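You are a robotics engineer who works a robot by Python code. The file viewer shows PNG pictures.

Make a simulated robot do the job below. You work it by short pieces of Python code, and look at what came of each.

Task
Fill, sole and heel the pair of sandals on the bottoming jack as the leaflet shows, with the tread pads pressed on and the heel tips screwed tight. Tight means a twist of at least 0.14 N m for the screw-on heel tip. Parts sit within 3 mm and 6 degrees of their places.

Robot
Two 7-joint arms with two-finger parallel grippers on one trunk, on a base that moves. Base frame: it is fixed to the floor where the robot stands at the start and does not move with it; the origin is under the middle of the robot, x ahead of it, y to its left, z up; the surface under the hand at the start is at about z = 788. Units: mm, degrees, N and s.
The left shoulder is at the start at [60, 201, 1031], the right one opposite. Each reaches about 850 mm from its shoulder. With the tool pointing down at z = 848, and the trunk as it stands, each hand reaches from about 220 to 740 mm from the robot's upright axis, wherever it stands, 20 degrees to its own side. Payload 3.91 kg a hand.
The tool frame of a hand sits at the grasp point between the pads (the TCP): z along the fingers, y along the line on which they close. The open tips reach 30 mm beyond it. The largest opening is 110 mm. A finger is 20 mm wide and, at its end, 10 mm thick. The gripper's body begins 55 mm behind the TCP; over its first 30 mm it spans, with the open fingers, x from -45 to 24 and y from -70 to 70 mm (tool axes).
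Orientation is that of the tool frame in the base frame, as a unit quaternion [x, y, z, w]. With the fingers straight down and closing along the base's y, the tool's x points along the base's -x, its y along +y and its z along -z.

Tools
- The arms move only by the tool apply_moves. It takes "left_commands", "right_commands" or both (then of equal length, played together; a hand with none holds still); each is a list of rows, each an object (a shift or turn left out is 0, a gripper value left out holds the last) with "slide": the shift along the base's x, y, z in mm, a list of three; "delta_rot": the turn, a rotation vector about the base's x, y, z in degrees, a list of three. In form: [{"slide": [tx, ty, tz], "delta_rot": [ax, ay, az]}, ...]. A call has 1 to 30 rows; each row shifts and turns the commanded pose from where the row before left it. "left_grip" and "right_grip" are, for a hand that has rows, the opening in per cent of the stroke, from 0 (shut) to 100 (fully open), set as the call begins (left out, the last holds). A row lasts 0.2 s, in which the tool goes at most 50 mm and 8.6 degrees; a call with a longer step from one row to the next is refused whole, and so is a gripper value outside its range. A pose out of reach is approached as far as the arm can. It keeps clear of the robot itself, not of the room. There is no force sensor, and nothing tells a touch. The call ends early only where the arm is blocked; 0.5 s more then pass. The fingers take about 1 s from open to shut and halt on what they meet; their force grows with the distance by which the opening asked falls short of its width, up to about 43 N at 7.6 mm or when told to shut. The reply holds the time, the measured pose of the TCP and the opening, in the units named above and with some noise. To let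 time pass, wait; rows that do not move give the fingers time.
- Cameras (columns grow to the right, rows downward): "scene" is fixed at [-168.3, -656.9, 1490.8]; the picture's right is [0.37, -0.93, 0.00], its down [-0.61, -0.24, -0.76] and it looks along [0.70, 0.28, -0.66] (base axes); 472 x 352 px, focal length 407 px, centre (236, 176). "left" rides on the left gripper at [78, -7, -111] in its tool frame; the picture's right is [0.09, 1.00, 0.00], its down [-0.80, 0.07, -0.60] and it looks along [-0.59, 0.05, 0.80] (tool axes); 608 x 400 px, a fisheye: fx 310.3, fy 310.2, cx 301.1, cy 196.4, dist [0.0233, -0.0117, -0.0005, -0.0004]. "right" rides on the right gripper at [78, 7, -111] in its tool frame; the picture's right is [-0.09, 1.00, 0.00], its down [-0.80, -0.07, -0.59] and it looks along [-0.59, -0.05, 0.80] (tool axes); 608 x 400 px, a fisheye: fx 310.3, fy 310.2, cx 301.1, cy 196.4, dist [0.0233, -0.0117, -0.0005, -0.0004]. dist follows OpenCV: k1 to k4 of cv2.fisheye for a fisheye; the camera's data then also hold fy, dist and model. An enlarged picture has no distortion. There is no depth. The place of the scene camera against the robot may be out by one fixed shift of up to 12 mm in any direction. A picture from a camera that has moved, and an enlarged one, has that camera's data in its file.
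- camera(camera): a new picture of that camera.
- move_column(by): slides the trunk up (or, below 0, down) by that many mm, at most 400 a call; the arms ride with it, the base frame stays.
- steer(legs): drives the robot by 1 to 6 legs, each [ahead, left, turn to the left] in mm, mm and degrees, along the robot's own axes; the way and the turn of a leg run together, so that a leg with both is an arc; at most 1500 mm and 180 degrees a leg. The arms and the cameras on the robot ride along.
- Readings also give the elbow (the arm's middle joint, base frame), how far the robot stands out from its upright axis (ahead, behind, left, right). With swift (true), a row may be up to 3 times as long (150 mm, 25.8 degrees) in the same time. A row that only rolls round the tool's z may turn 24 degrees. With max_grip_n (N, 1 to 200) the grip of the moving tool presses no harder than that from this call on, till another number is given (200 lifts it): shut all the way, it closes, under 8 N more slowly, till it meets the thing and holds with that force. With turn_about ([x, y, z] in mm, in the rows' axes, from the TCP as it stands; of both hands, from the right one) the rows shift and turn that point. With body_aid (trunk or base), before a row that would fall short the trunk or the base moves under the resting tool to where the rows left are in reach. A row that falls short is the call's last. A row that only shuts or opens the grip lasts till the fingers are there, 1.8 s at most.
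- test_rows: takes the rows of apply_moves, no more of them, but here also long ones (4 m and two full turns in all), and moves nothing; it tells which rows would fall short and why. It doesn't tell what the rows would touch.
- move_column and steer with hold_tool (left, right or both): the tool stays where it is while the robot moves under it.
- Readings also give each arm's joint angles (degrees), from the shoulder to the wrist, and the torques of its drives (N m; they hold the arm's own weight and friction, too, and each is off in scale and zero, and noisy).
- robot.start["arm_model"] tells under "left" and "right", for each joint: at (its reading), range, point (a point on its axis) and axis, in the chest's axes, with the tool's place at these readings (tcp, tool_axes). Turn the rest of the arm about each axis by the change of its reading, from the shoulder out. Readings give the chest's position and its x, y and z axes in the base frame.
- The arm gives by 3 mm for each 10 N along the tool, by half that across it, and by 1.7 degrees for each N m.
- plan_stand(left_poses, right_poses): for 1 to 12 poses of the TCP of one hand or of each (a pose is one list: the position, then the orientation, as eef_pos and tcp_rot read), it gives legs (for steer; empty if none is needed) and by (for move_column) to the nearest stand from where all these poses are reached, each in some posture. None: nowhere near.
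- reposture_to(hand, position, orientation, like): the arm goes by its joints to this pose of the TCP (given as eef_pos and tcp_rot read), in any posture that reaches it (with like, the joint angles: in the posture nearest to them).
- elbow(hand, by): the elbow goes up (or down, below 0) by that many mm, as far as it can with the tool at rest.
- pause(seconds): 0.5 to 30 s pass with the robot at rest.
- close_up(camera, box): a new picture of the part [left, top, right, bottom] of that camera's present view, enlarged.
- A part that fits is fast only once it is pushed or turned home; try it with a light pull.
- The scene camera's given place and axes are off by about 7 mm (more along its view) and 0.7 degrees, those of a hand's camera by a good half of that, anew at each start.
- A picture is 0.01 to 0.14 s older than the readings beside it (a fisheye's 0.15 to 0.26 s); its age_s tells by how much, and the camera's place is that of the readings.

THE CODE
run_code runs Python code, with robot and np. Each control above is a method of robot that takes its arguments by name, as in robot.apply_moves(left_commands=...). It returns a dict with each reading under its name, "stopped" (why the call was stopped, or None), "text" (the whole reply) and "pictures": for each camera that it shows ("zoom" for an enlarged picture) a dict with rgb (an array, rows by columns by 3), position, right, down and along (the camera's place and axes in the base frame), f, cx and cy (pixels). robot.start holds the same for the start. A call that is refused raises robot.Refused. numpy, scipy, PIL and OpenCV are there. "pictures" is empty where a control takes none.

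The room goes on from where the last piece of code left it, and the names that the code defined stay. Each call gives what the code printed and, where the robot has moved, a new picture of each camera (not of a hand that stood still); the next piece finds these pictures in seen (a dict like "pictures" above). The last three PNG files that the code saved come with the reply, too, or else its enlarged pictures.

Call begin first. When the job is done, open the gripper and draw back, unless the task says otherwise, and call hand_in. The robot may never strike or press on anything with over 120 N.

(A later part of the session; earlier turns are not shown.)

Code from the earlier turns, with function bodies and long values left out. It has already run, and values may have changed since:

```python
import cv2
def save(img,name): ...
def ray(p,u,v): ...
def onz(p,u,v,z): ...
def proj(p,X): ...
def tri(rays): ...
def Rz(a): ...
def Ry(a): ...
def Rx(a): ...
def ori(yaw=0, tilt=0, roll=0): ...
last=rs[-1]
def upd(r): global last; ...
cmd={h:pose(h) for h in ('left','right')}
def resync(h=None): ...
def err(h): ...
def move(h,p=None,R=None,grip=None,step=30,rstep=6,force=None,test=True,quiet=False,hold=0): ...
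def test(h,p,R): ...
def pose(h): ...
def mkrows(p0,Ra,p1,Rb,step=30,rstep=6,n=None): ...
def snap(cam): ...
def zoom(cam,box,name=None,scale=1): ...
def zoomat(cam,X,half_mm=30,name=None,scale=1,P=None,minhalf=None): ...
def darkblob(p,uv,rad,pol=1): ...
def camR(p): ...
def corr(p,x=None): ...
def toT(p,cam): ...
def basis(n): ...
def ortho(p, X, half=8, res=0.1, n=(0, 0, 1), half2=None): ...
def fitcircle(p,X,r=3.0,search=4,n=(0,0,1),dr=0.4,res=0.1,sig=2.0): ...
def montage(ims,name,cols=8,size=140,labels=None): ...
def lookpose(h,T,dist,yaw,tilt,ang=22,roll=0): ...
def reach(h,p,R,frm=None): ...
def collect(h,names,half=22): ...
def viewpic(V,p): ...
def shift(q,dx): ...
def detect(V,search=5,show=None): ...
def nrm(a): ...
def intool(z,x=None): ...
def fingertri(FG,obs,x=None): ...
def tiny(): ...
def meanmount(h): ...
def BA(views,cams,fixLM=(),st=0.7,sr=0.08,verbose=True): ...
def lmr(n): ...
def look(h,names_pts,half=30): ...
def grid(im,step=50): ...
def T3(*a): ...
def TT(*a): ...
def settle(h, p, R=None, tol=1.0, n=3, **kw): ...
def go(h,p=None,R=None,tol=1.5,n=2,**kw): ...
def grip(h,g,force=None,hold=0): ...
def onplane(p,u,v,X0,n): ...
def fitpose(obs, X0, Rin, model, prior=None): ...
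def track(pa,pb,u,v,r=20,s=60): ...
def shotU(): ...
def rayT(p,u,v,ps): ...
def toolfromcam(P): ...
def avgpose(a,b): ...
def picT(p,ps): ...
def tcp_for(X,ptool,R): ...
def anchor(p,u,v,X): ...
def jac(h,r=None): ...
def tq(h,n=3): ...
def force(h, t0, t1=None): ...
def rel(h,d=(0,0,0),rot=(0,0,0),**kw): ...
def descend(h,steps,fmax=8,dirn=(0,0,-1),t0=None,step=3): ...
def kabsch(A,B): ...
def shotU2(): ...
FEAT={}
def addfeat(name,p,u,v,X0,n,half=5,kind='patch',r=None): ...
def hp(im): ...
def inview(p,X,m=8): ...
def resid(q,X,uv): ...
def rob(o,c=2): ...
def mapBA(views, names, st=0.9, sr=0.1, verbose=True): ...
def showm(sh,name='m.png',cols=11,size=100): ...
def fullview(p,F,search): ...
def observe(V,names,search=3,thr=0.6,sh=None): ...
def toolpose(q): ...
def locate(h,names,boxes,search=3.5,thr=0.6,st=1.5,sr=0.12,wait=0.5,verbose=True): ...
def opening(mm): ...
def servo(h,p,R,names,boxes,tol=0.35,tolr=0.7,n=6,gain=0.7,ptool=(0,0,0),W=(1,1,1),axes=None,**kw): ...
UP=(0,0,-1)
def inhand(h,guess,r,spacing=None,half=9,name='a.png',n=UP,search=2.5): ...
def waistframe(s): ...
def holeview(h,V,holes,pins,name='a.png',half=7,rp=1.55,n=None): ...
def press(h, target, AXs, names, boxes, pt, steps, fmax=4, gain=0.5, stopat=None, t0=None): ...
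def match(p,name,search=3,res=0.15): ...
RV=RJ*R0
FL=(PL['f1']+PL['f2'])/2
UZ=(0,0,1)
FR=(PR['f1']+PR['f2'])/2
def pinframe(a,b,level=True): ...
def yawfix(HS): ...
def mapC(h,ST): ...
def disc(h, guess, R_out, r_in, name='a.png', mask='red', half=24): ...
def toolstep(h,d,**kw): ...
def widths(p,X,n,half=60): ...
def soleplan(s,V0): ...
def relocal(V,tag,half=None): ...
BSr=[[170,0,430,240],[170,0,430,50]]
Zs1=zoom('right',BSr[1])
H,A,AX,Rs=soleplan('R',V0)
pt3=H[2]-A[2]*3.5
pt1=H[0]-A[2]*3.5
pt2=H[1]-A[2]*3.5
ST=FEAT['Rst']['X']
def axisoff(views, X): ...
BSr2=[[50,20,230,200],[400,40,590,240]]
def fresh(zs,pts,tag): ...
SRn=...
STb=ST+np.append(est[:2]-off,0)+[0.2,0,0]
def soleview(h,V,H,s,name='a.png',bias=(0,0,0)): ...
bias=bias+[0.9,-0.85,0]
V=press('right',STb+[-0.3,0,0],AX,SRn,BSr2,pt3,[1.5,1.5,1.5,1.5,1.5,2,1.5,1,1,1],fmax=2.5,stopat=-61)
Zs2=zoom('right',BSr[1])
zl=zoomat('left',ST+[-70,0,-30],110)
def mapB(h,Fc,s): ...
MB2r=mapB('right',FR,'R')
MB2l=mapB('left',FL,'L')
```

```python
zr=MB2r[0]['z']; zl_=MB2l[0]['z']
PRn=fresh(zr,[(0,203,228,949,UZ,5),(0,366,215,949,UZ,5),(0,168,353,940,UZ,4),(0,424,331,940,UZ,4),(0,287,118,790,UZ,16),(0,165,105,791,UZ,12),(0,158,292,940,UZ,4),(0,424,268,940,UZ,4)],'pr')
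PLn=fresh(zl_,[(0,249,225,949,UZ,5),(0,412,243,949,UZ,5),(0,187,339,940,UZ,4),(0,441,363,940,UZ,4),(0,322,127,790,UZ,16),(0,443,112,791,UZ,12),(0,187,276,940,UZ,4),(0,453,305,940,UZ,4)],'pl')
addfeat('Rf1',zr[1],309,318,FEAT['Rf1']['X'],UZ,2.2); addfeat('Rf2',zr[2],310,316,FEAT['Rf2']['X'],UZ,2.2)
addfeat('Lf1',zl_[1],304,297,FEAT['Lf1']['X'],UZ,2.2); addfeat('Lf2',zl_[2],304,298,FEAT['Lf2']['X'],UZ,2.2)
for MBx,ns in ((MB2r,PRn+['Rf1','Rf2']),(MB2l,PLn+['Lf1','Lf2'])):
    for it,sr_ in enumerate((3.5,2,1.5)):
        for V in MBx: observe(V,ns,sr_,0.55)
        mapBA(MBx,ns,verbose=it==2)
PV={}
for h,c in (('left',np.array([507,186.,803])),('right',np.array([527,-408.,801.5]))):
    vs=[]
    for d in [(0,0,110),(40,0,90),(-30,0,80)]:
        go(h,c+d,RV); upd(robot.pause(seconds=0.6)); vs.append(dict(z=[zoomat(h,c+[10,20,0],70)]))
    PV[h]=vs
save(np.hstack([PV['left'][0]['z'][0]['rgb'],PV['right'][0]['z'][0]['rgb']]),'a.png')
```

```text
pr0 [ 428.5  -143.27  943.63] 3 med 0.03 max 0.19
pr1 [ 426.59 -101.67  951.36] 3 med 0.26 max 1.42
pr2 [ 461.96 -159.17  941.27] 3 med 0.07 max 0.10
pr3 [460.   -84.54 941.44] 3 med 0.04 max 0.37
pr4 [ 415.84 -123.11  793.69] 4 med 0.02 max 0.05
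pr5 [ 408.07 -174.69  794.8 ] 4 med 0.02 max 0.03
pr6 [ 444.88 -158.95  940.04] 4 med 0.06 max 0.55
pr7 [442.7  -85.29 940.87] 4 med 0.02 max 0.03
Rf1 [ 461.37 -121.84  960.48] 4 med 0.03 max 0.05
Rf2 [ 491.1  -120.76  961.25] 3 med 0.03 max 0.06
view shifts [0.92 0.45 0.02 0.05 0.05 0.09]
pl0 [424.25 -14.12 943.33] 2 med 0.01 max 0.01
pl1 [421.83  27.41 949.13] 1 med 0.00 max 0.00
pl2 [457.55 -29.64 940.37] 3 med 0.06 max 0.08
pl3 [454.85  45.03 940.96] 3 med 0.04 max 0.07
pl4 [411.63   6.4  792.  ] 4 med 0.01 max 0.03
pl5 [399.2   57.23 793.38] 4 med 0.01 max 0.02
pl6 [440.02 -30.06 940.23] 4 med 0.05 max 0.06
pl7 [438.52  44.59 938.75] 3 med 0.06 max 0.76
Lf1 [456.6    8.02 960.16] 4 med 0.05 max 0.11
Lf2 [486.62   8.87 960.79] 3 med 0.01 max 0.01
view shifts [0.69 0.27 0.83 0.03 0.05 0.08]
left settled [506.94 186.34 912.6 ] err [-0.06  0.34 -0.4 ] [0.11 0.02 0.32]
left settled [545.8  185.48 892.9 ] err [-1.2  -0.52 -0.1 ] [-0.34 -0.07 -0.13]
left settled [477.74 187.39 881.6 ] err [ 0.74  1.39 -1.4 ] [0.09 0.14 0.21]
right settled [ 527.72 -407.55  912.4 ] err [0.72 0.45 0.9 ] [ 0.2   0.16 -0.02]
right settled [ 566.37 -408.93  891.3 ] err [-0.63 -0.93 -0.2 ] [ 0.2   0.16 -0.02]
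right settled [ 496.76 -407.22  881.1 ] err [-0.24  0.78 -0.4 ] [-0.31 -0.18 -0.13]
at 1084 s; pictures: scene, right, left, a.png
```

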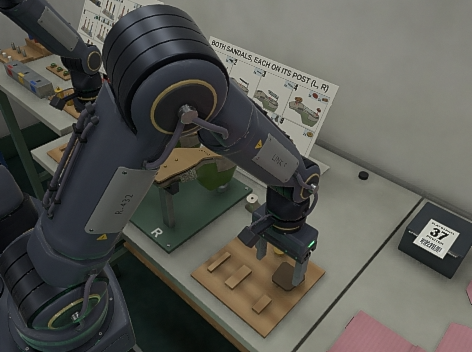

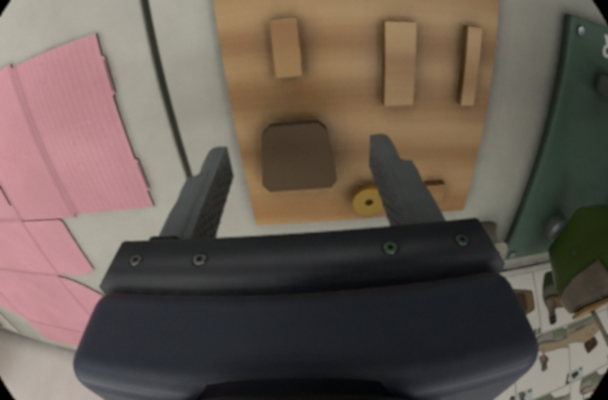

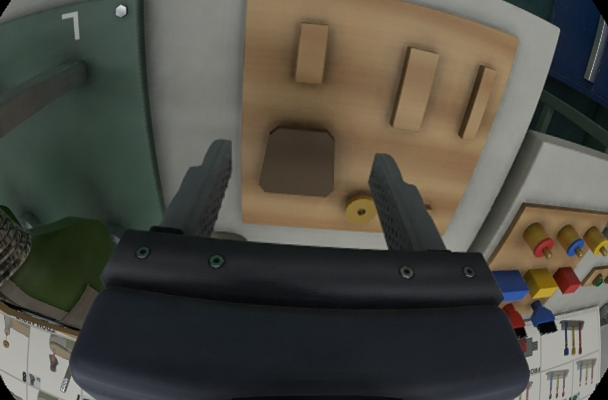

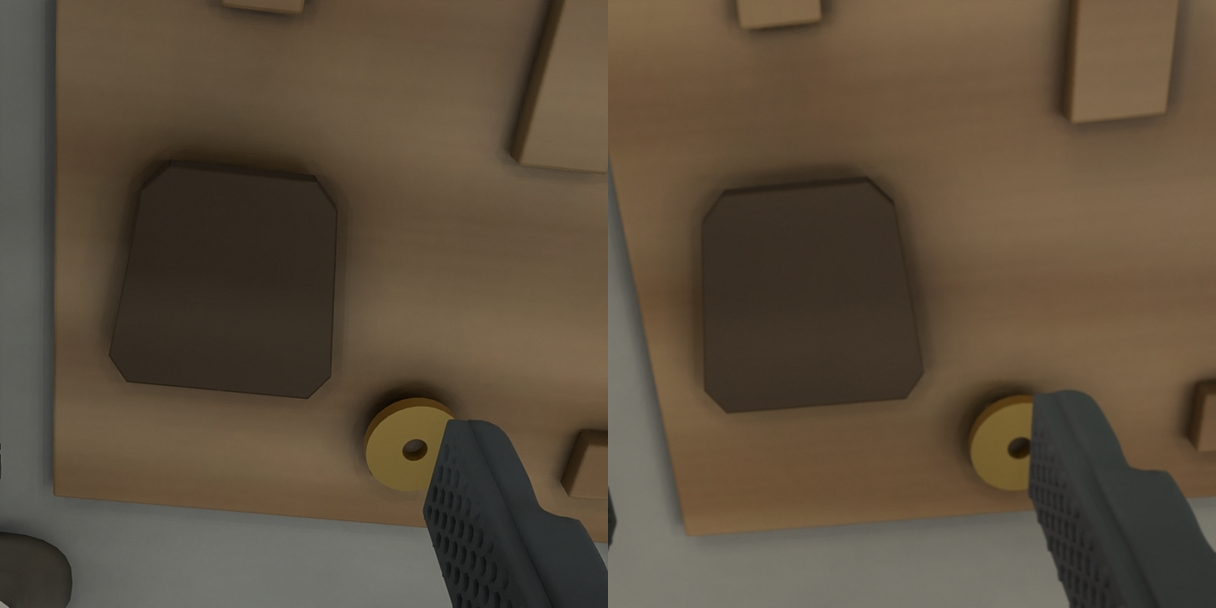

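```python
PDl=fresh(PV['left'][0]['z'],[(0,118,369,803,UZ,6),(0,320,388,803,UZ,6),(0,263,8,797,UZ,5),(0,62,488,788,UZ,5)],'padL')
PDr=fresh(PV['right'][0]['z'],[(0,108,401,801.5,UZ,6),(0,307,385,801.5,UZ,6),(0,170,22,795.5,UZ,5),(0,508,112,795.5,UZ,8),(0,85,528,786.5,UZ,5)],'padR')
for vs,ns,y in ((PV['left'],PDl,'Lyel'),(PV['right'],PDr,'Ryel')):
    for it,sr_ in enumerate((3.5,2,1.5)):
        for V in vs: observe(V,ns+[y],sr_,0.55)
        mapBA(vs,ns,verbose=it==2)
def padview(q,X,n=UZ,res=0.1):
    im,f=ortho(q,X,36,res,n); return np.clip(im.astype(float)*2.2,0,255).astype(np.uint8),f
zL=(FEAT['padL0']['X'][2]+FEAT['padL1']['X'][2])/2; zR=(FEAT['padR0']['X'][2]+FEAT['padR1']['X'][2])/2
iL,fL=padview(shift(PV['left'][1]['z'][0],PV['left'][1]['dx']),[507,187,zL],res=0.12); iR,fR=padview(shift(PV['right'][1]['z'][0],PV['right'][1]['dx']),[527,-408,zR],res=0.12)
save(np.hstack([iL,iR]),'a.png'); print(iL.shape)
```

```text
padL0 [533.14 163.81 803.01] 2 med 0.00 max 0.00
padL1 [531.36 216.97 803.12] 3 med 0.02 max 0.02
padL2 [447.56 187.25 797.  ] 0 med 0.00 max 0.00
padL3 [581.91 149.5  787.51] 3 med 0.01 max 0.01
view shifts [0.31 0.18 0.1  0.01 0.02 0.05]
padR0 [ 551.62 -435.89  801.19] 3 med 0.03 max 0.03
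padR1 [ 549.85 -382.78  801.39] 3 med 0.03 max 0.07
padR2 [ 466.59 -413.43  795.5 ] 0 med 0.00 max 0.00
padR3 [ 488.08 -336.82  794.94] 3 med 0.07 max 0.70
padR4 [ 601.26 -450.31  785.43] 3 med 0.02 max 0.03
view shifts [0.71 0.17 0.7  0.04 0.   0.01]
(601, 601, 3)
at 1084 s; pictures: a.png
```

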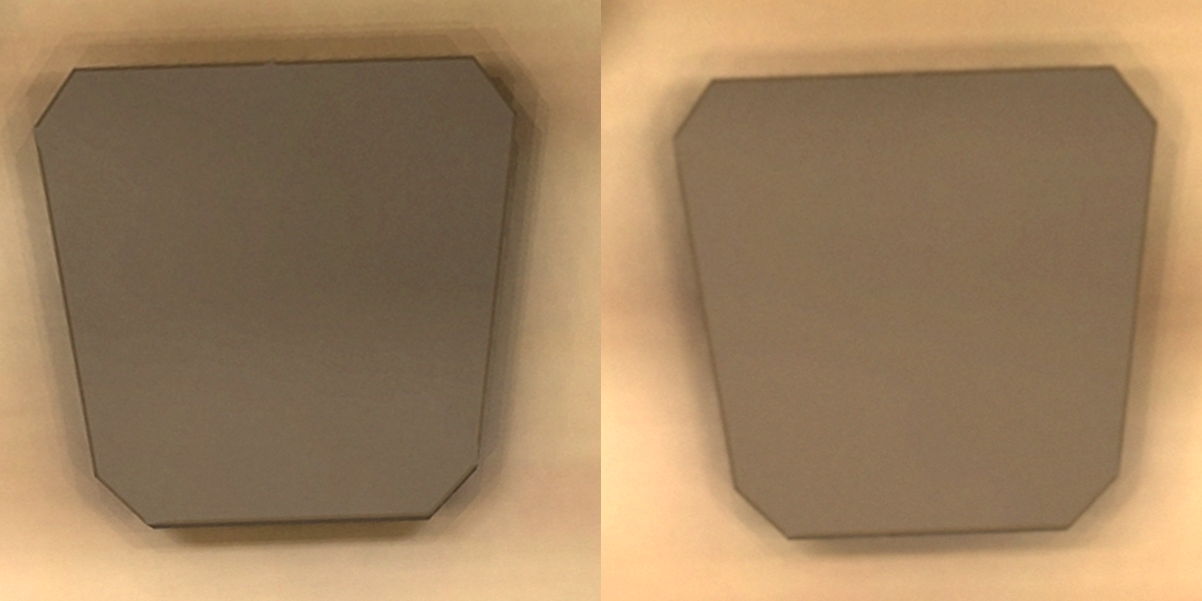

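```python
vL=np.array([fL(*p) for p in [(75,69),(474,56),(516,114),(477,464),(430,518),(153,526),(96,475),(35,128)]])
vR=np.array([fR(*p) for p in [(113,79),(512,66),(556,123),(518,476),(468,529),(188,538),(135,488),(74,135)]])
def padframe(v):
    a=(v[0]+v[1])/2; b=(v[4]+v[5])/2; c=(a+b)/2; e=(v[0]-v[1])+(v[5]-v[4])+(v[7]-v[2])+(v[6]-v[3]); yaw=np.degrees(np.arctan2(-e[0],e[1]))
    print(c,yaw,Rz(yaw).inv().apply(v-c)[:,:2].round(1).tolist()); return c,yaw
cL,yL=padframe(vL); cR,yR=padframe(vR)
PADM=np.array([[27.6,24,0],[27.6,-24,0],[20.6,-28.9,0],[-21.4,-22.9,0],[-27.6,-16.7,0],[-27.6,16.7,0],[-21.4,22.9,0],[20.6,28.9,0]])
def pickpad(h,c,yaw,names):
    pg=c+[0,0,25.5]; Rg=ori(yaw,0); B_=[[170,40,430,240]]
    go(h,pg+[0,0,40],Rg,grip=opening(72)); go(h,pg+[0,0,14],Rg,step=12)
    V=servo(h,pg+[0,0,14],Rg,names,B_,tol=1.0); print(V['e'])
    rel(h,(0,0,-14),step=4)
    V=servo(h,pg,Rg,names,B_,W=(0.5,0.8,0.9),tol=0.55); print(V['e'],V['sd']); assert V['ok']
    grip(h,0,force=20,hold=2); rel(h,(0,0,25),step=5); upd(robot.pause(seconds=0.6))
    return V
go('right',[520,-380,1060],RV,grip=100)
Vg=pickpad('left',cL,yL,['padL0','padL1','padL3','Lyel'])
print('pad centre in tool',Vg['tool'][1].inv().apply(cL-Vg['tool'][0]))
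zp=intool(zoom('left',[215,100,390,240])); im,fp=padview(zp,[0,0,25.5],UP,0.12); save(im,'a.png')
```

```text
[507.93 189.04 803.07] 1.7131471965847636 [[27.5, 24.1], [27.7, -23.8], [20.5, -28.6], [-21.3, -22.7], [-27.6, -16.8], [-27.6, 16.4], [-21.2, 23.1], [20.6, 29.2]]
[ 526.64 -410.43  801.29] 1.7064938328541954 [[27.6, 24.1], [27.7, -23.8], [20.7, -28.9], [-21.5, -23.1], [-27.6, -16.9], [-27.7, 16.7], [-21.5, 22.9], [21.0, 28.9]]
right settled [ 519.94 -380.26 1059.4 ] err [-0.06 -0.26 -0.6 ] [ 0.05 -0.22 -0.13]
left settled [508.24 186.87 867.5 ] err [ 0.31 -2.17 -1.07] [-0.2  -0.16 -0.16]
left settled [509.81 189.36 840.7 ] err [ 1.88  0.32 -1.87] [-0.16  0.2  -0.18]
  servo 0 e [-0.38 -0.36  0.87] er [ 0.17 -0.11  0.2 ] n 3 res 0.02
{'padL0': 0.02, 'padL1': 0.0, 'padL3': 0.02}
  servo 0 e [-0.31  1.17  2.14] er [ 0.03 -0.01  0.14] n 2 res 0.01
  servo 1 e [ 0.43  1.39 -0.3 ] er [ 0.06 -0.11  0.12] n 2 res 0.01
  servo 2 e [-0.43  0.12 -0.04] er [ 0.01 -0.12  0.15] n 2 res 0.02
{'padL0': 0.02, 'padL1': 0.02} [0.37 0.37 0.37 0.11 0.12 0.1 ]
left grip -> 54.0 None err [-0.26 -1.45 -0.75] [ 0.04  0.36 -0.05]
pad centre in tool [ 0.38  0.14 25.54]
at 1100 s; pictures: scene, right, left, a.png
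```

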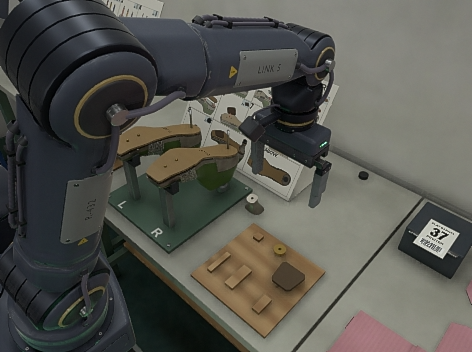

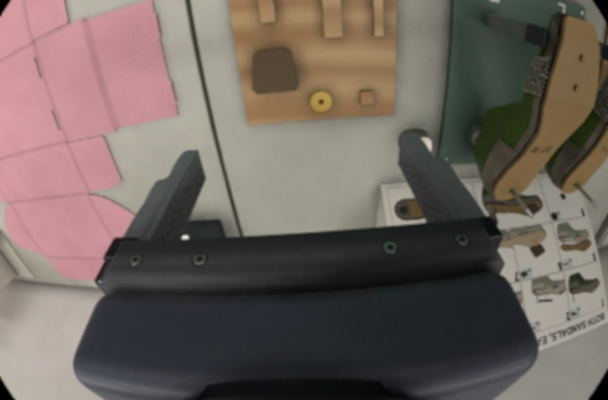

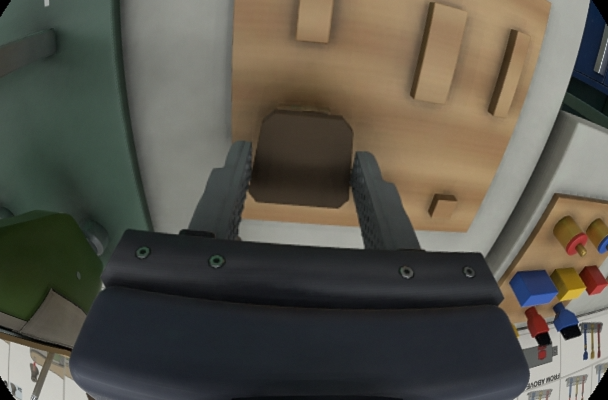

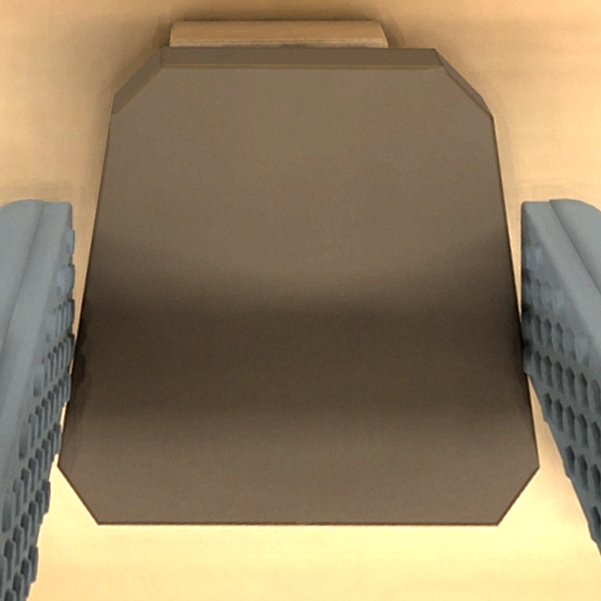

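```python
print(pose('left'),pose('right'))
```

```text
(array([509.51, 189.56, 853.2 ]), Rotation.from_matrix(array([[-1.  , -0.03, -0.01],
                            [-0.03,  1.  , -0.  ],
                            [ 0.01, -0.  , -1.  ]]))) (array([ 520.03, -380.22, 1059.3 ]), Rotation.from_matrix(array([[-1.  , -0.03,  0.  ],
                            [-0.03,  1.  ,  0.  ],
                            [-0.  ,  0.  , -1.  ]])))
at 1100 s; pictures: none, as the robot has not moved
```

```python
go('left',(508,189,1060),step=30)
Rh=Rx(-65)*ori(0,0)
print(reach('left',(540,90,1180),Rh)[0], reach('right',(510,-230,1090),ori(60,90))[0])
go('left',(540,90,1180),Rh)
go('right',(510,-300,1090),ori(30,45)); go('right',(510,-230,1090),ori(60,90))
upd(robot.pause(seconds=0.6))
ps=pose('left'); X=ps[0]+ps[1].apply([0.4,0,31.5])
z=zoomat('right',X,50,'a.png',scale=1.5)
print(ps[0],pose('right')[0])
```

```text
left settled [ 507.72  189.69 1059.2 ] err [-0.28  0.69 -0.8 ] [ 0.02 -0.11  0.29]
True True
left settled [ 541.03   89.74 1179.7 ] err [ 1.03 -0.26 -0.3 ] [ 0.29 -0.21 -0.14]
right settled [ 510.   -300.53 1088.6 ] err [ 0.   -0.53 -1.4 ] [0.03 0.12 0.01]
right settled [ 511.08 -229.13 1090.9 ] err [1.08 0.87 0.9 ] [-0.34  0.02 -0.06]
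[ 540.46   90.05 1180.  ] [ 511.08 -229.13 1090.7 ]
at 1112 s; pictures: scene, right, left, a.png
```

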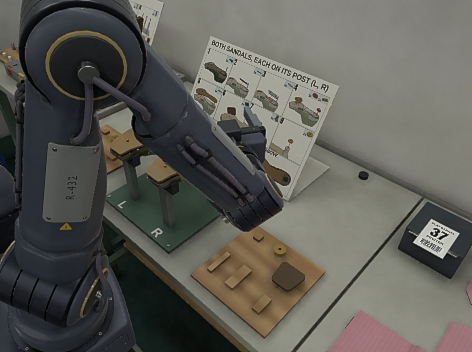

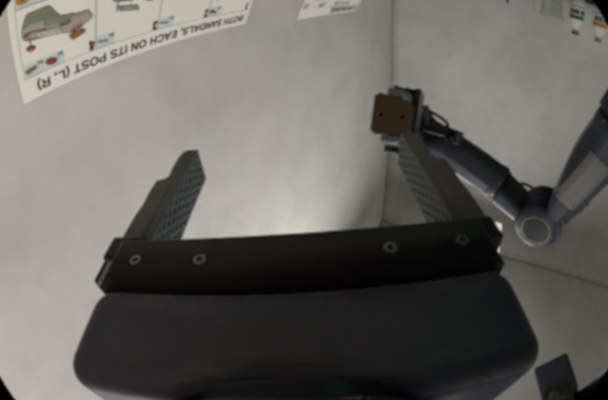

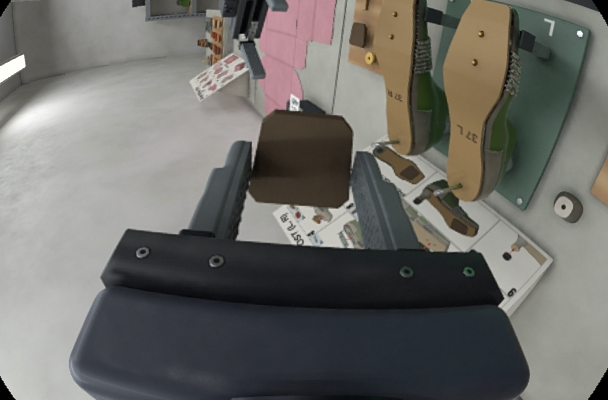

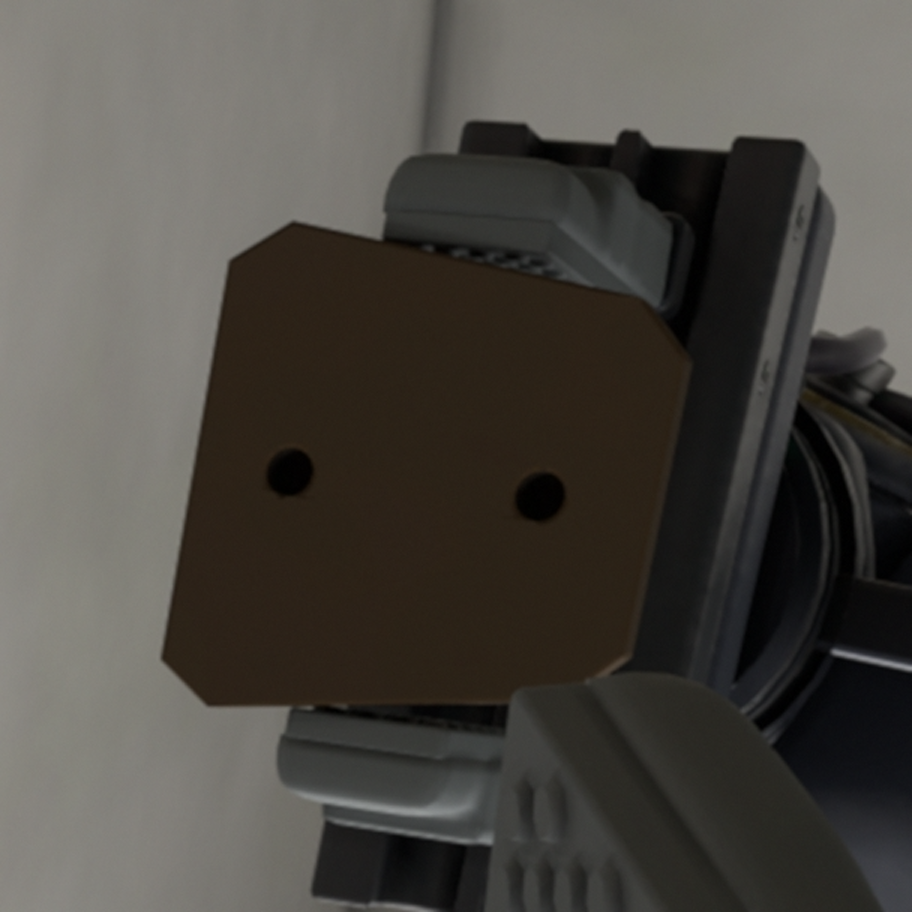

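```python
def onT(z,u,v,ps,zz):
    o,d=rayT(z,u/1.5,v/1.5,ps); return o+d*(zz-o[2])/d[2]
P={'h_w':(290,472),'h_n':(540,496),'wA':(231,262),'wB':(163,658),'wsA':(294,222),'wsB':(207,705),'nsA':(638,297),'nA':(689,361),'nB':(629,655)}
Q={k:onT(z,*v,ps,31.5) for k,v in P.items()}
for k in Q: print(k,Q[k])
wm=(Q['wA']+Q['wB'])/2; nm=(Q['nA']+Q['nB'])/2; hm=(Q['h_w']+Q['h_n'])/2
print('mid of ends',(wm+nm)/2,'holes mid',hm,'len',np.linalg.norm(wm-nm),np.linalg.norm(Q['h_w']-Q['h_n']))
print(np.degrees(np.arctan2(*(nm-wm)[[1,0]])),np.degrees(np.arctan2(*(Q['h_n']-Q['h_w'])[[1,0]])))
print(PADM)
```

```text
h_w [-16.03  -0.37  31.5 ]
h_n [13.81  0.07 31.5 ]
wA [-28.11  23.24  31.5 ]
wB [-27.32 -24.24  31.5 ]
wsA [-21.37  28.39  31.5 ]
wsB [-20.69 -29.14  31.5 ]
nsA [19.98 23.15 31.5 ]
nA [27.08 16.67 31.5 ]
nB [ 27.63 -16.59  31.5 ]
mid of ends [-0.18 -0.23 31.5 ] holes mid [-1.11 -0.15 31.5 ] len 55.07491580592046 29.8424596758989
0.5620466029993307 0.8457455200553646
[[ 27.6  24.    0. ]
 [ 27.6 -24.    0. ]
 [ 20.6 -28.9   0. ]
 [-21.4 -22.9   0. ]
 [-27.6 -16.7   0. ]
 [-27.6  16.7   0. ]
 [-21.4  22.9   0. ]
 [ 20.6  28.9   0. ]]
at 1112 s; pictures: none, as the robot has not moved
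```

```python
go('right',(510,-300,1090),ori(30,45)); go('right',(480,-400,1100),RV)
mL,AL,RLp=pinframe(FEAT['Lf1']['X'],FEAT['Lf2']['X'])
print(mL,AL)
ptL=np.array([-0.5,0.15,31.5])
go('left',tcp_for(mL+[0,0,110],ptL,RLp),RLp)
go('left',tcp_for(mL+[0,0,30],ptL,RLp),RLp,step=15)
NL=['pl2','pl3','pl4','pl5','pl6']; BP=[[180,0,420,220]]
V=locate('left',NL,BP)
save(V['z'][0]['rgb'],'a.png')
q=intool(V['z'][0]); 
im,f=ortho(q,np.array([0,0,25.5]),36,0.12); save(np.clip(im*2.2,0,255).astype(np.uint8),'b.png')
```

```text
right settled [ 510.01 -299.77 1091.  ] err [0.01 0.23 1.  ] [-0.31 -0.05 -0.28]
right settled [ 480.36 -399.71 1100.8 ] err [0.36 0.29 0.8 ] [0.   0.   0.09]
[471.61   8.44 960.48] [[ 1.    0.03  0.  ]
 [-0.03  1.    0.  ]
 [ 0.   -0.    1.  ]]
left settled [ 470.73    8.09 1101.9 ] err [-0.38 -0.18 -0.08] [ 0.    0.   -0.09]
left settled [ 471.09    8.02 1022.1 ] err [-0.03 -0.25  0.12] [ 0.    0.   -0.09]
  loc [ 470.91    8.18 1022.42] dx [-0.42 -0.54 -0.16 -0.1  -0.04  0.04] sd [0.2  0.2  0.22] {'pl2': 0.06, 'pl3': 0.04, 'pl4': 0.01, 'pl5': 0.02, 'pl6': 0.07}
at 1125 s; pictures: scene, right, left, a.png, b.png
```

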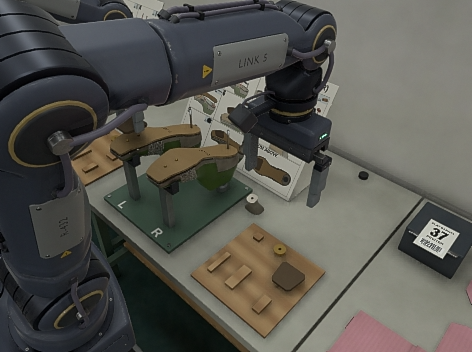

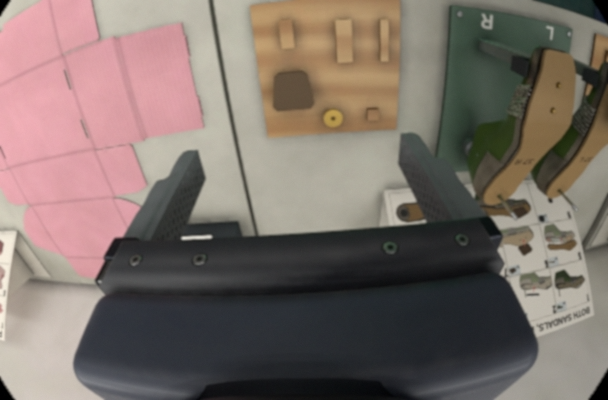

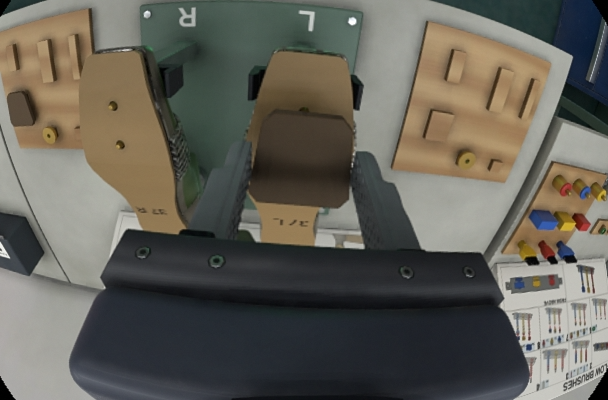

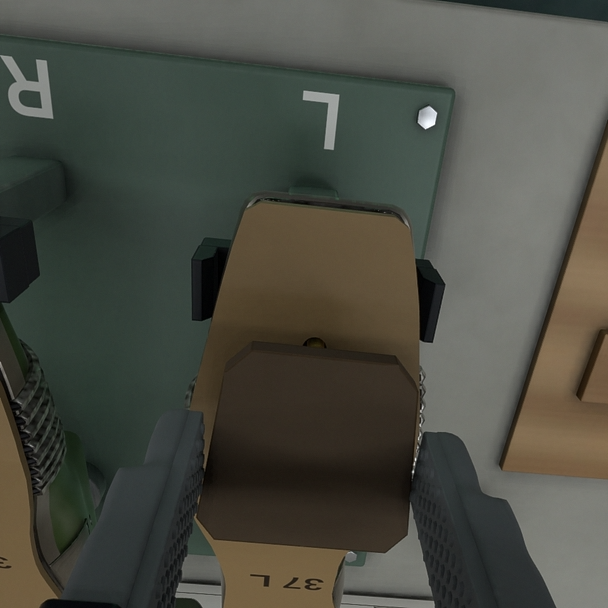

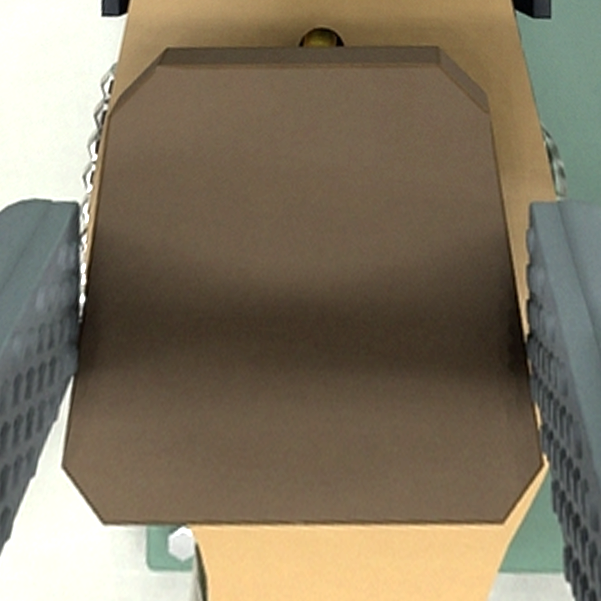

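```python
ptL=np.array([-0.36,-0.4,31.5])
rel('left',(0,0,-20),step=6)
V=servo('left',mL+[0,0,10],RLp,NL,BP,ptool=ptL,tol=0.6,W=(1,1,0.5),axes=AL)
rel('left',(0,0,-8),step=3)
V=servo('left',mL+[0,0,1.5],RLp,NL,BP,ptool=ptL,tol=0.35,W=(1,1,0.4),axes=AL); print(V['ok'],V['e'])
q=intool(V['z'][0]); 
im,f=ortho(q,np.array([0,0,25.5]),36,0.12); save(np.clip(im*2.2,0,255).astype(np.uint8),'b.png')
```

```text
servo 0 e [-0.17 -0.27 -0.65] er [ 0.03 -0.05  0.07] n 5 res 0.07
  servo 0 e [ 0.56 -0.45 -0.32] er [ 0.04 -0.07  0.11] n 5 res 0.06
  servo 1 e [-0.46  0.24  0.2 ] er [ 0.04 -0.05  0.11] n 5 res 0.06
  servo 2 e [-0.02 -0.59 -0.27] er [ 0.03 -0.04  0.07] n 5 res 0.06
  servo 3 e [-0.33  0.8   0.46] er [ 0.03 -0.06  0.08] n 5 res 0.07
  servo 4 e [ 0.23 -0.38 -0.25] er [ 0.04 -0.05  0.09] n 5 res 0.05
  servo 5 e [ 0.22 -0.32 -0.28] er [ 0.05 -0.06  0.11] n 5 res 0.06
True {'pl2': 0.04, 'pl3': 0.03, 'pl4': 0.03, 'pl5': 0.02, 'pl6': 0.06}
at 1132 s; pictures: scene, left, b.png
```

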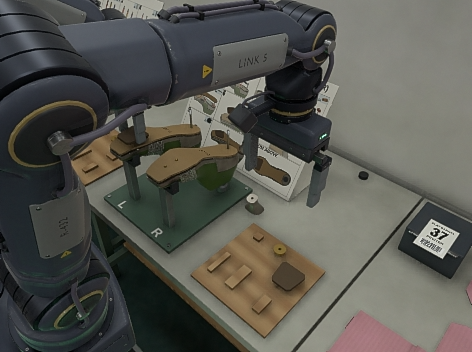

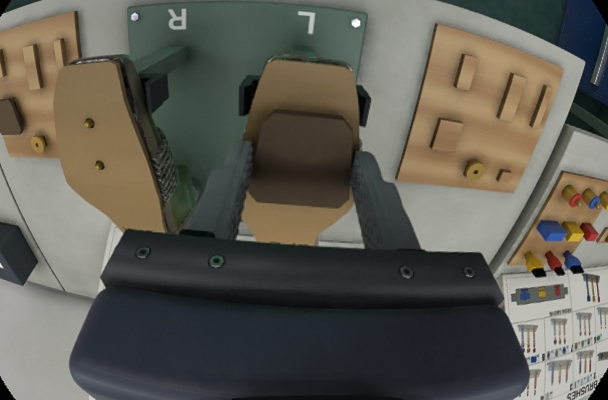

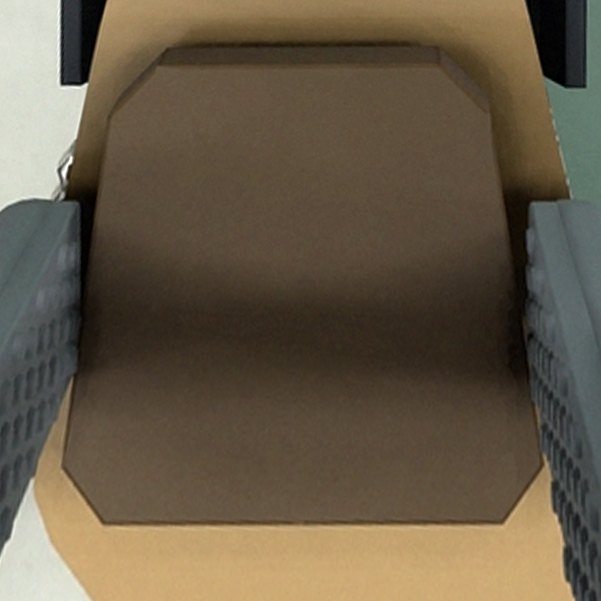

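```python
t0=np.array(last['left_joint torques'])
V=press('left',mL,AL,NL,BP,ptL,[1]*8,fmax=5,t0=t0,gain=0.35)
q=intool(V['z'][0]); 
im,f=ortho(q,np.array([0,0,25.5]),36,0.12); save(np.clip(im*2.2,0,255).astype(np.uint8),'b.png')
```

```text
step 1 at [-0.09 -0.19  0.95] F [-0.23  0.16  0.65] n 5 res 0.06
  step 1 at [-0.64 -0.99  0.  ] F [-0.22  0.11  0.72] n 5 res 0.06
  step 1 at [-0.33 -0.77 -1.52] F [0.06 0.69 1.01] n 5 res 0.06
  step 1 at [ 0.35 -0.15 -2.34] F [-2.52 -0.11  1.32] n 5 res 0.06
  step 1 at [ 0.38 -0.13 -3.24] F [-2.13  0.14  3.52] n 5 res 0.06
  step 1 at [ 0.39 -0.12 -3.24] F [-2.04  0.17  3.62] n 5 res 0.05
  step 1 at [ 0.05 -0.28 -2.8 ] F [-3.    0.51  6.86] n 5 res 0.06
at 1139 s; pictures: scene, left, b.png
```

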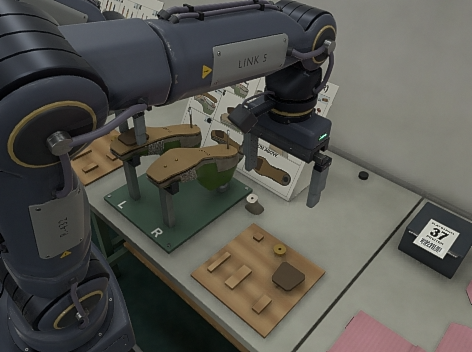

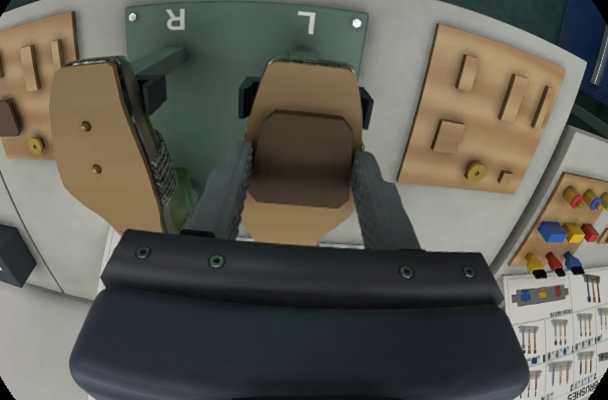

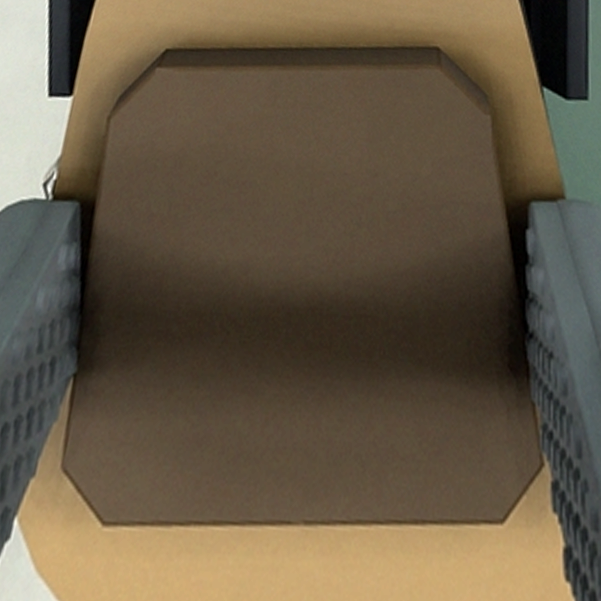

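```python
rel('left',(0,0,1.5),step=2)
grip('left',opening(70),hold=2)
rel('left',(0,0,25),step=6)
grip('left',0,force=200)
PT=mL+[0,0,-1]
p_,R_=lookpose('right',PT,320,90,57)
print(p_,reach('right',p_,R_)[0])
go('right',p_+[0,-40,50],R_); go('right',p_,R_)
upd(robot.pause(seconds=0.6))
zb=zoomat('right',PT,45,'a.png',scale=1.5)
```

```text
left grip -> 69.8 None err [1.4  0.22 0.75] [ 0.09  0.14 -0.2 ]
left grip -> 0.0 None err [ 1.76  0.91 -0.25] [0.18 0.27 0.04]
[ 478.61 -170.11 1025.5 ] True
right settled [ 478.66 -210.58 1076.6 ] err [ 0.05 -0.48  1.1 ] [-0.13 -0.03 -0.16]
right settled [ 477.66 -169.57 1026.1 ] err [-0.95  0.53  0.6 ] [-0.13 -0.03 -0.16]
at 1150 s; pictures: scene, right, left, a.png
```

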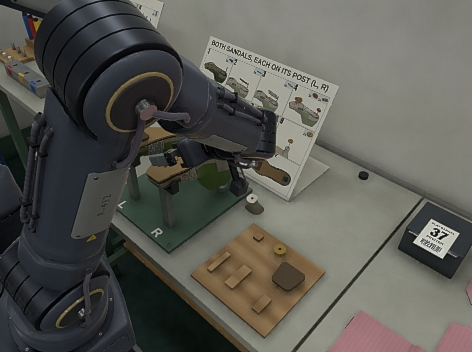

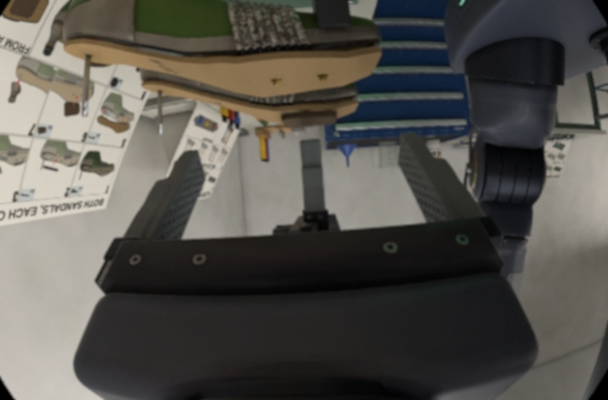

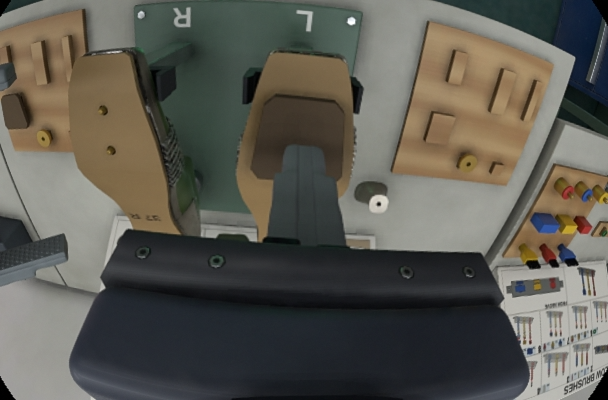

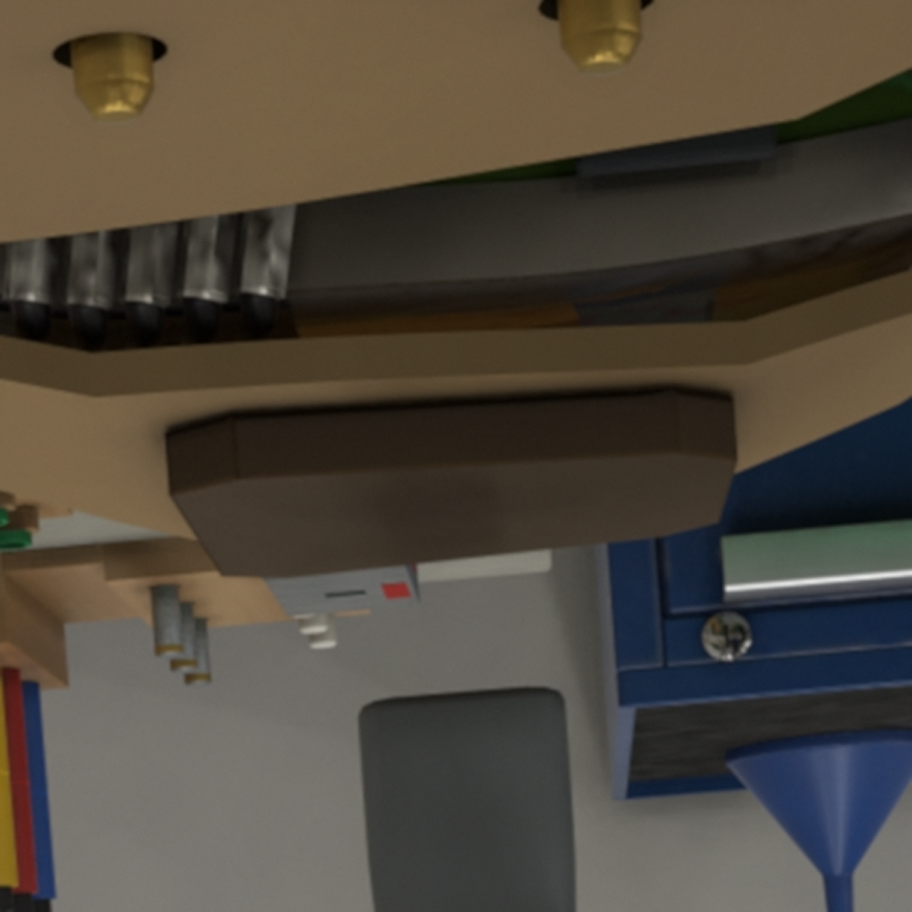

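```python
print(pose('left')[0],cmd['left'][0])
go('left',[mL[0],mL[1],997.5],RLp,step=5)
t0=np.array(last['left_joint torques'])
ims=[]; pz=snap('right')
def sidev(cam,X,half=45,P=None):
    z=zoomat(cam,X,half,P=P); return z
z0=sidev('right',PT,P=pz); ims.append(z0)
for k,d in enumerate([2,2,1.5,1.5,1.5,1.5,1.5,1.5,1.5,1.5,1.5,1.5]):
    rel('left',(0,0,-d),step=2); F=force('left',t0)
    upd(robot.pause(seconds=0.5)); F2=force('left',t0)
    z=sidev('right',PT,P=pz); ims.append(z)
    a=cv2.cvtColor(z0['rgb'],cv2.COLOR_RGB2GRAY).astype(np.float32); b=cv2.cvtColor(z['rgb'],cv2.COLOR_RGB2GRAY).astype(np.float32)
    def sh(y0,y1,x0,x1):
        r=cv2.matchTemplate(b[y0-20:y1+20,x0-20:x1+20],a[y0:y1,x0:x1],cv2.TM_CCOEFF_NORMED); _,m,_,l=cv2.minMaxLoc(r); return (l[0]-20,l[1]-20,round(m,2))
    print(k,'z',pose('left')[0],'F',F,F2,'pad',sh(300,395,100,190),'sole',sh(190,275,25,220))
    if F2[2]>40: break
save(np.vstack([ims[0]['rgb'][180:460],ims[-1]['rgb'][180:460]]),'a.png')
```

```text
[ 473.91    9.84 1013.2 ] [ 471.15    8.73 1013.35]
left settled [472.57   8.63 997.2 ] err [ 0.96  0.19 -0.3 ] [0.18 0.27 0.04]
0 z [472.4    8.24 993.9 ] F [ 0.03 -0.34 -0.53] [ 0.43 -0.64 -1.99] pad (0, 0, 1.0) sole (0, 0, 1.0)
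1 z [472.24   7.85 993.9 ] F [ 0.63 -0.76 -0.92] [ 0.55 -0.37 -0.7 ] pad (0, 0, 1.0) sole (0, 0, 1.0)
2 z [472.24   7.85 993.9 ] F [-1.17 -0.25  4.49] [-1.03 -0.68  2.74] pad (-1, 0, 1.0) sole (-1, 1, 1.0)
3 z [472.28   7.76 993.8 ] F [-0.3   1.68  9.09] [-0.15  1.29  7.58] pad (-1, 0, 1.0) sole (-1, 0, 0.99)
4 z [472.28   7.76 993.8 ] F [-2.62  0.43 11.94] [-1.91  0.36 10.41] pad (-3, 0, 1.0) sole (-3, 0, 1.0)
5 z [472.2    7.94 993.8 ] F [-1.11 -0.47 17.44] [-1.15 -0.51 17.23] pad (-4, 0, 1.0) sole (-4, 0, 1.0)
6 z [472.2    7.94 993.8 ] F [-2.34  0.33 22.45] [-1.42 -0.29 19.62] pad (-4, -1, 0.99) sole (-5, -1, 1.0)
7 z [472.2    7.94 993.8 ] F [-2.62  0.6  24.7 ] [-1.57 -0.03 22.09] pad (-5, -1, 0.99) sole (-6, -1, 1.0)
8 z [472.24   7.85 993.8 ] F [-2.76  0.77 27.22] [-1.87  0.22 24.63] pad (-6, -1, 0.99) sole (-7, -2, 1.0)
9 z [472.24   7.85 993.7 ] F [-3.05  1.24 31.42] [-2.39  0.54 29.3 ] pad (-7, -2, 0.98) sole (-8, -2, 1.0)
10 z [472.28   7.76 993.7 ] F [-5.35  3.13 37.17] [-4.44  2.69 35.16] pad (-10, -2, 0.97) sole (-12, -3, 1.0)
11 z [472.24   7.85 993.7 ] F [-3.79  1.41 38.05] [-3.33  1.6  37.03] pad (-9, -2, 0.97) sole (-11, -4, 1.0)
at 1162 s; pictures: scene, left, a.png
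```

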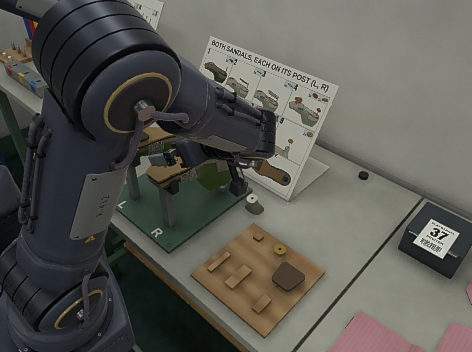

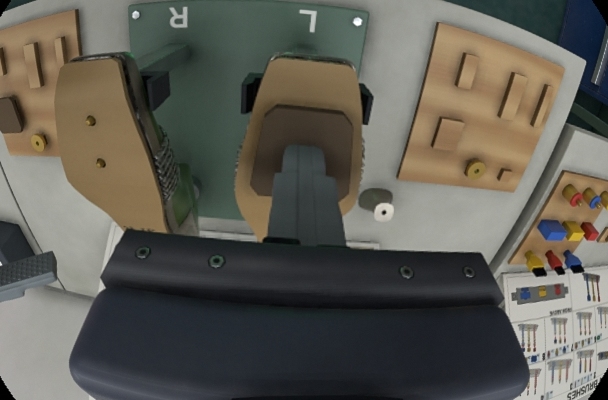

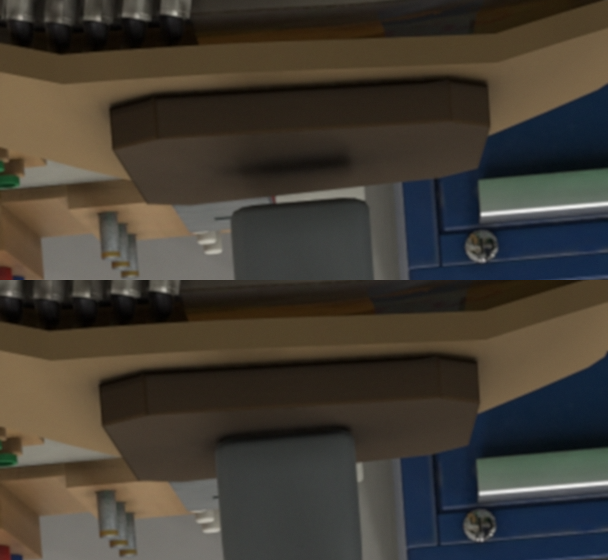

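```python
rel('left',(0,0,20),step=4); rel('left',(0,0,20),step=8)
p_,R_=lookpose('right',PT,320,90,64)
print(p_,reach('right',p_,R_)[0])
go('right',p_,R_,step=8)
upd(robot.pause(seconds=0.6))
zb2=zoomat('right',PT,34,'a.png',scale=1.5); print(zb2['position'])
```

```text
[ 478.61 -176.82 1003.25] True
right settled [ 477.64 -176.07 1002.6 ] err [-0.98  0.75 -0.65] [0.   0.17 0.3 ]
[ 472.2  -317.42  983.56]
at 1168 s; pictures: scene, right, left, a.png
```

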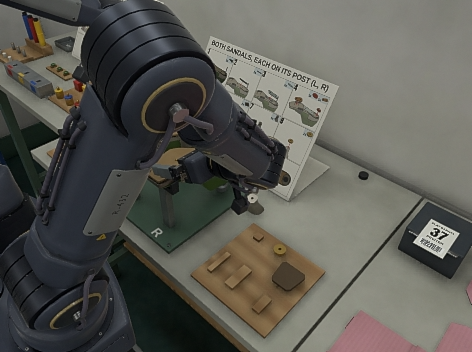

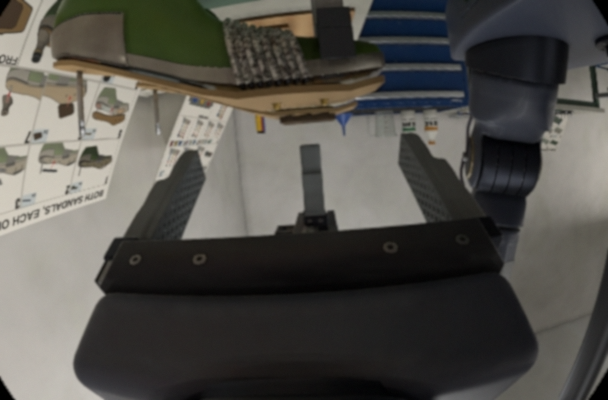

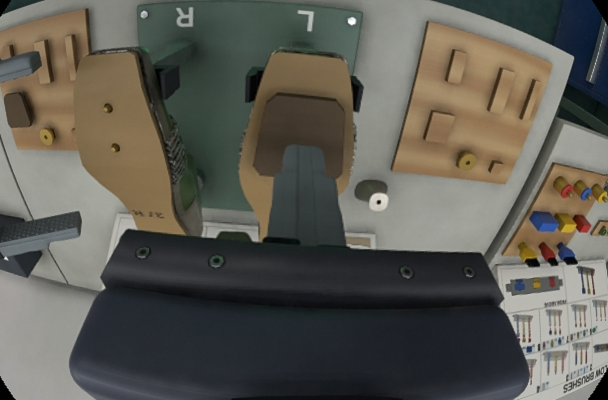

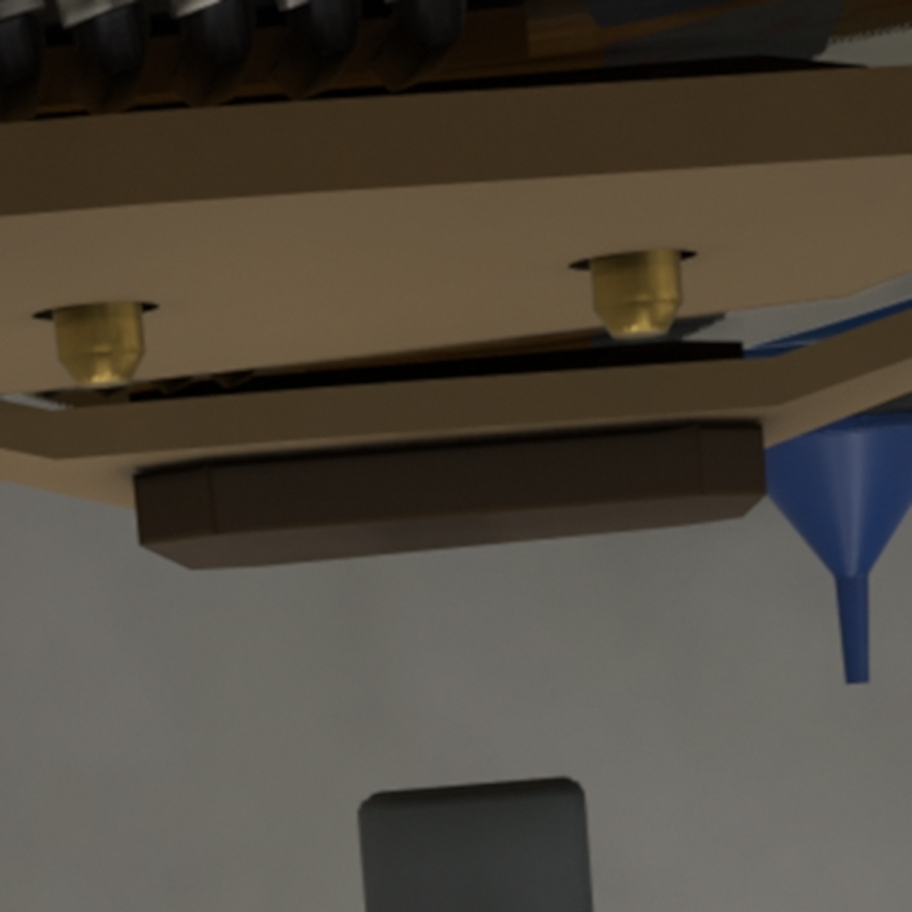

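```python
p_,R_=lookpose('right',PT,340,90,60)
go('right',p_,R_,step=8)
grip('left',opening(70))
go('left',tcp_for(mL+[0,0,6],ptL,RLp),RLp,step=8)
V=servo('left',mL+[0,0,-2.8],RLp,NL,BP,ptool=ptL,tol=0.6,W=(0.6,1,1),axes=AL) if False else None
rel('left',(0,0,-8.5),step=3)
V=servo('left',mL+[0,0,-2.8],RLp,NL,BP,ptool=ptL,tol=0.6,W=(0.6,1,1),axes=AL)
grip('left',0,force=20,hold=3)
upd(robot.pause(seconds=0.5))
pz=snap('right'); z0=zoomat('right',PT,40,P=pz)
t0=np.array(last['left_joint torques'])
ims=[z0]
for k in range(4):
    rel('left',(0,0,1),step=2); upd(robot.pause(seconds=0.5)); F=force('left',t0)
    print(k,pose('left')[0],F); ims.append(zoomat('right',PT,40,P=pz))
    if F[2]<-5: break
save(np.vstack([ims[0]['rgb'][200:420],ims[-1]['rgb'][200:420]]),'a.png')
```

```text
right settled [ 478.07 -192.34 1017.7 ] err [-0.55  0.79 -1.15] [-0.08  0.07  0.23]
left grip -> 69.9 None err [ 0.51  1.52 -0.2 ] [-0.09 -0.14  0.04]
left settled [470.51   8.65 997.7 ] err [-0.73 -0.18 -0.28] [0.   0.   0.04]
  servo 0 e [ 1.58 -0.66 -0.09] er [-0.01 -0.15  0.05] n 5 res 0.05
  servo 1 e [0.06 0.14 0.09] er [-0.01 -0.15  0.03] n 5 res 0.07
left grip -> 54.0 None err [-0.41  0.41 -1.22] [ 0.05 -0.22  0.04]
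0 [472.32   8.96 988.6 ] [-2.83  0.13 -2.02]
1 [471.69   8.92 988.5 ] [-0.04  0.7  -4.42]
2 [471.88   9.   988.7 ] [ 1.52  0.28 -5.76]
at 1180 s; pictures: scene, right, left, a.png
```

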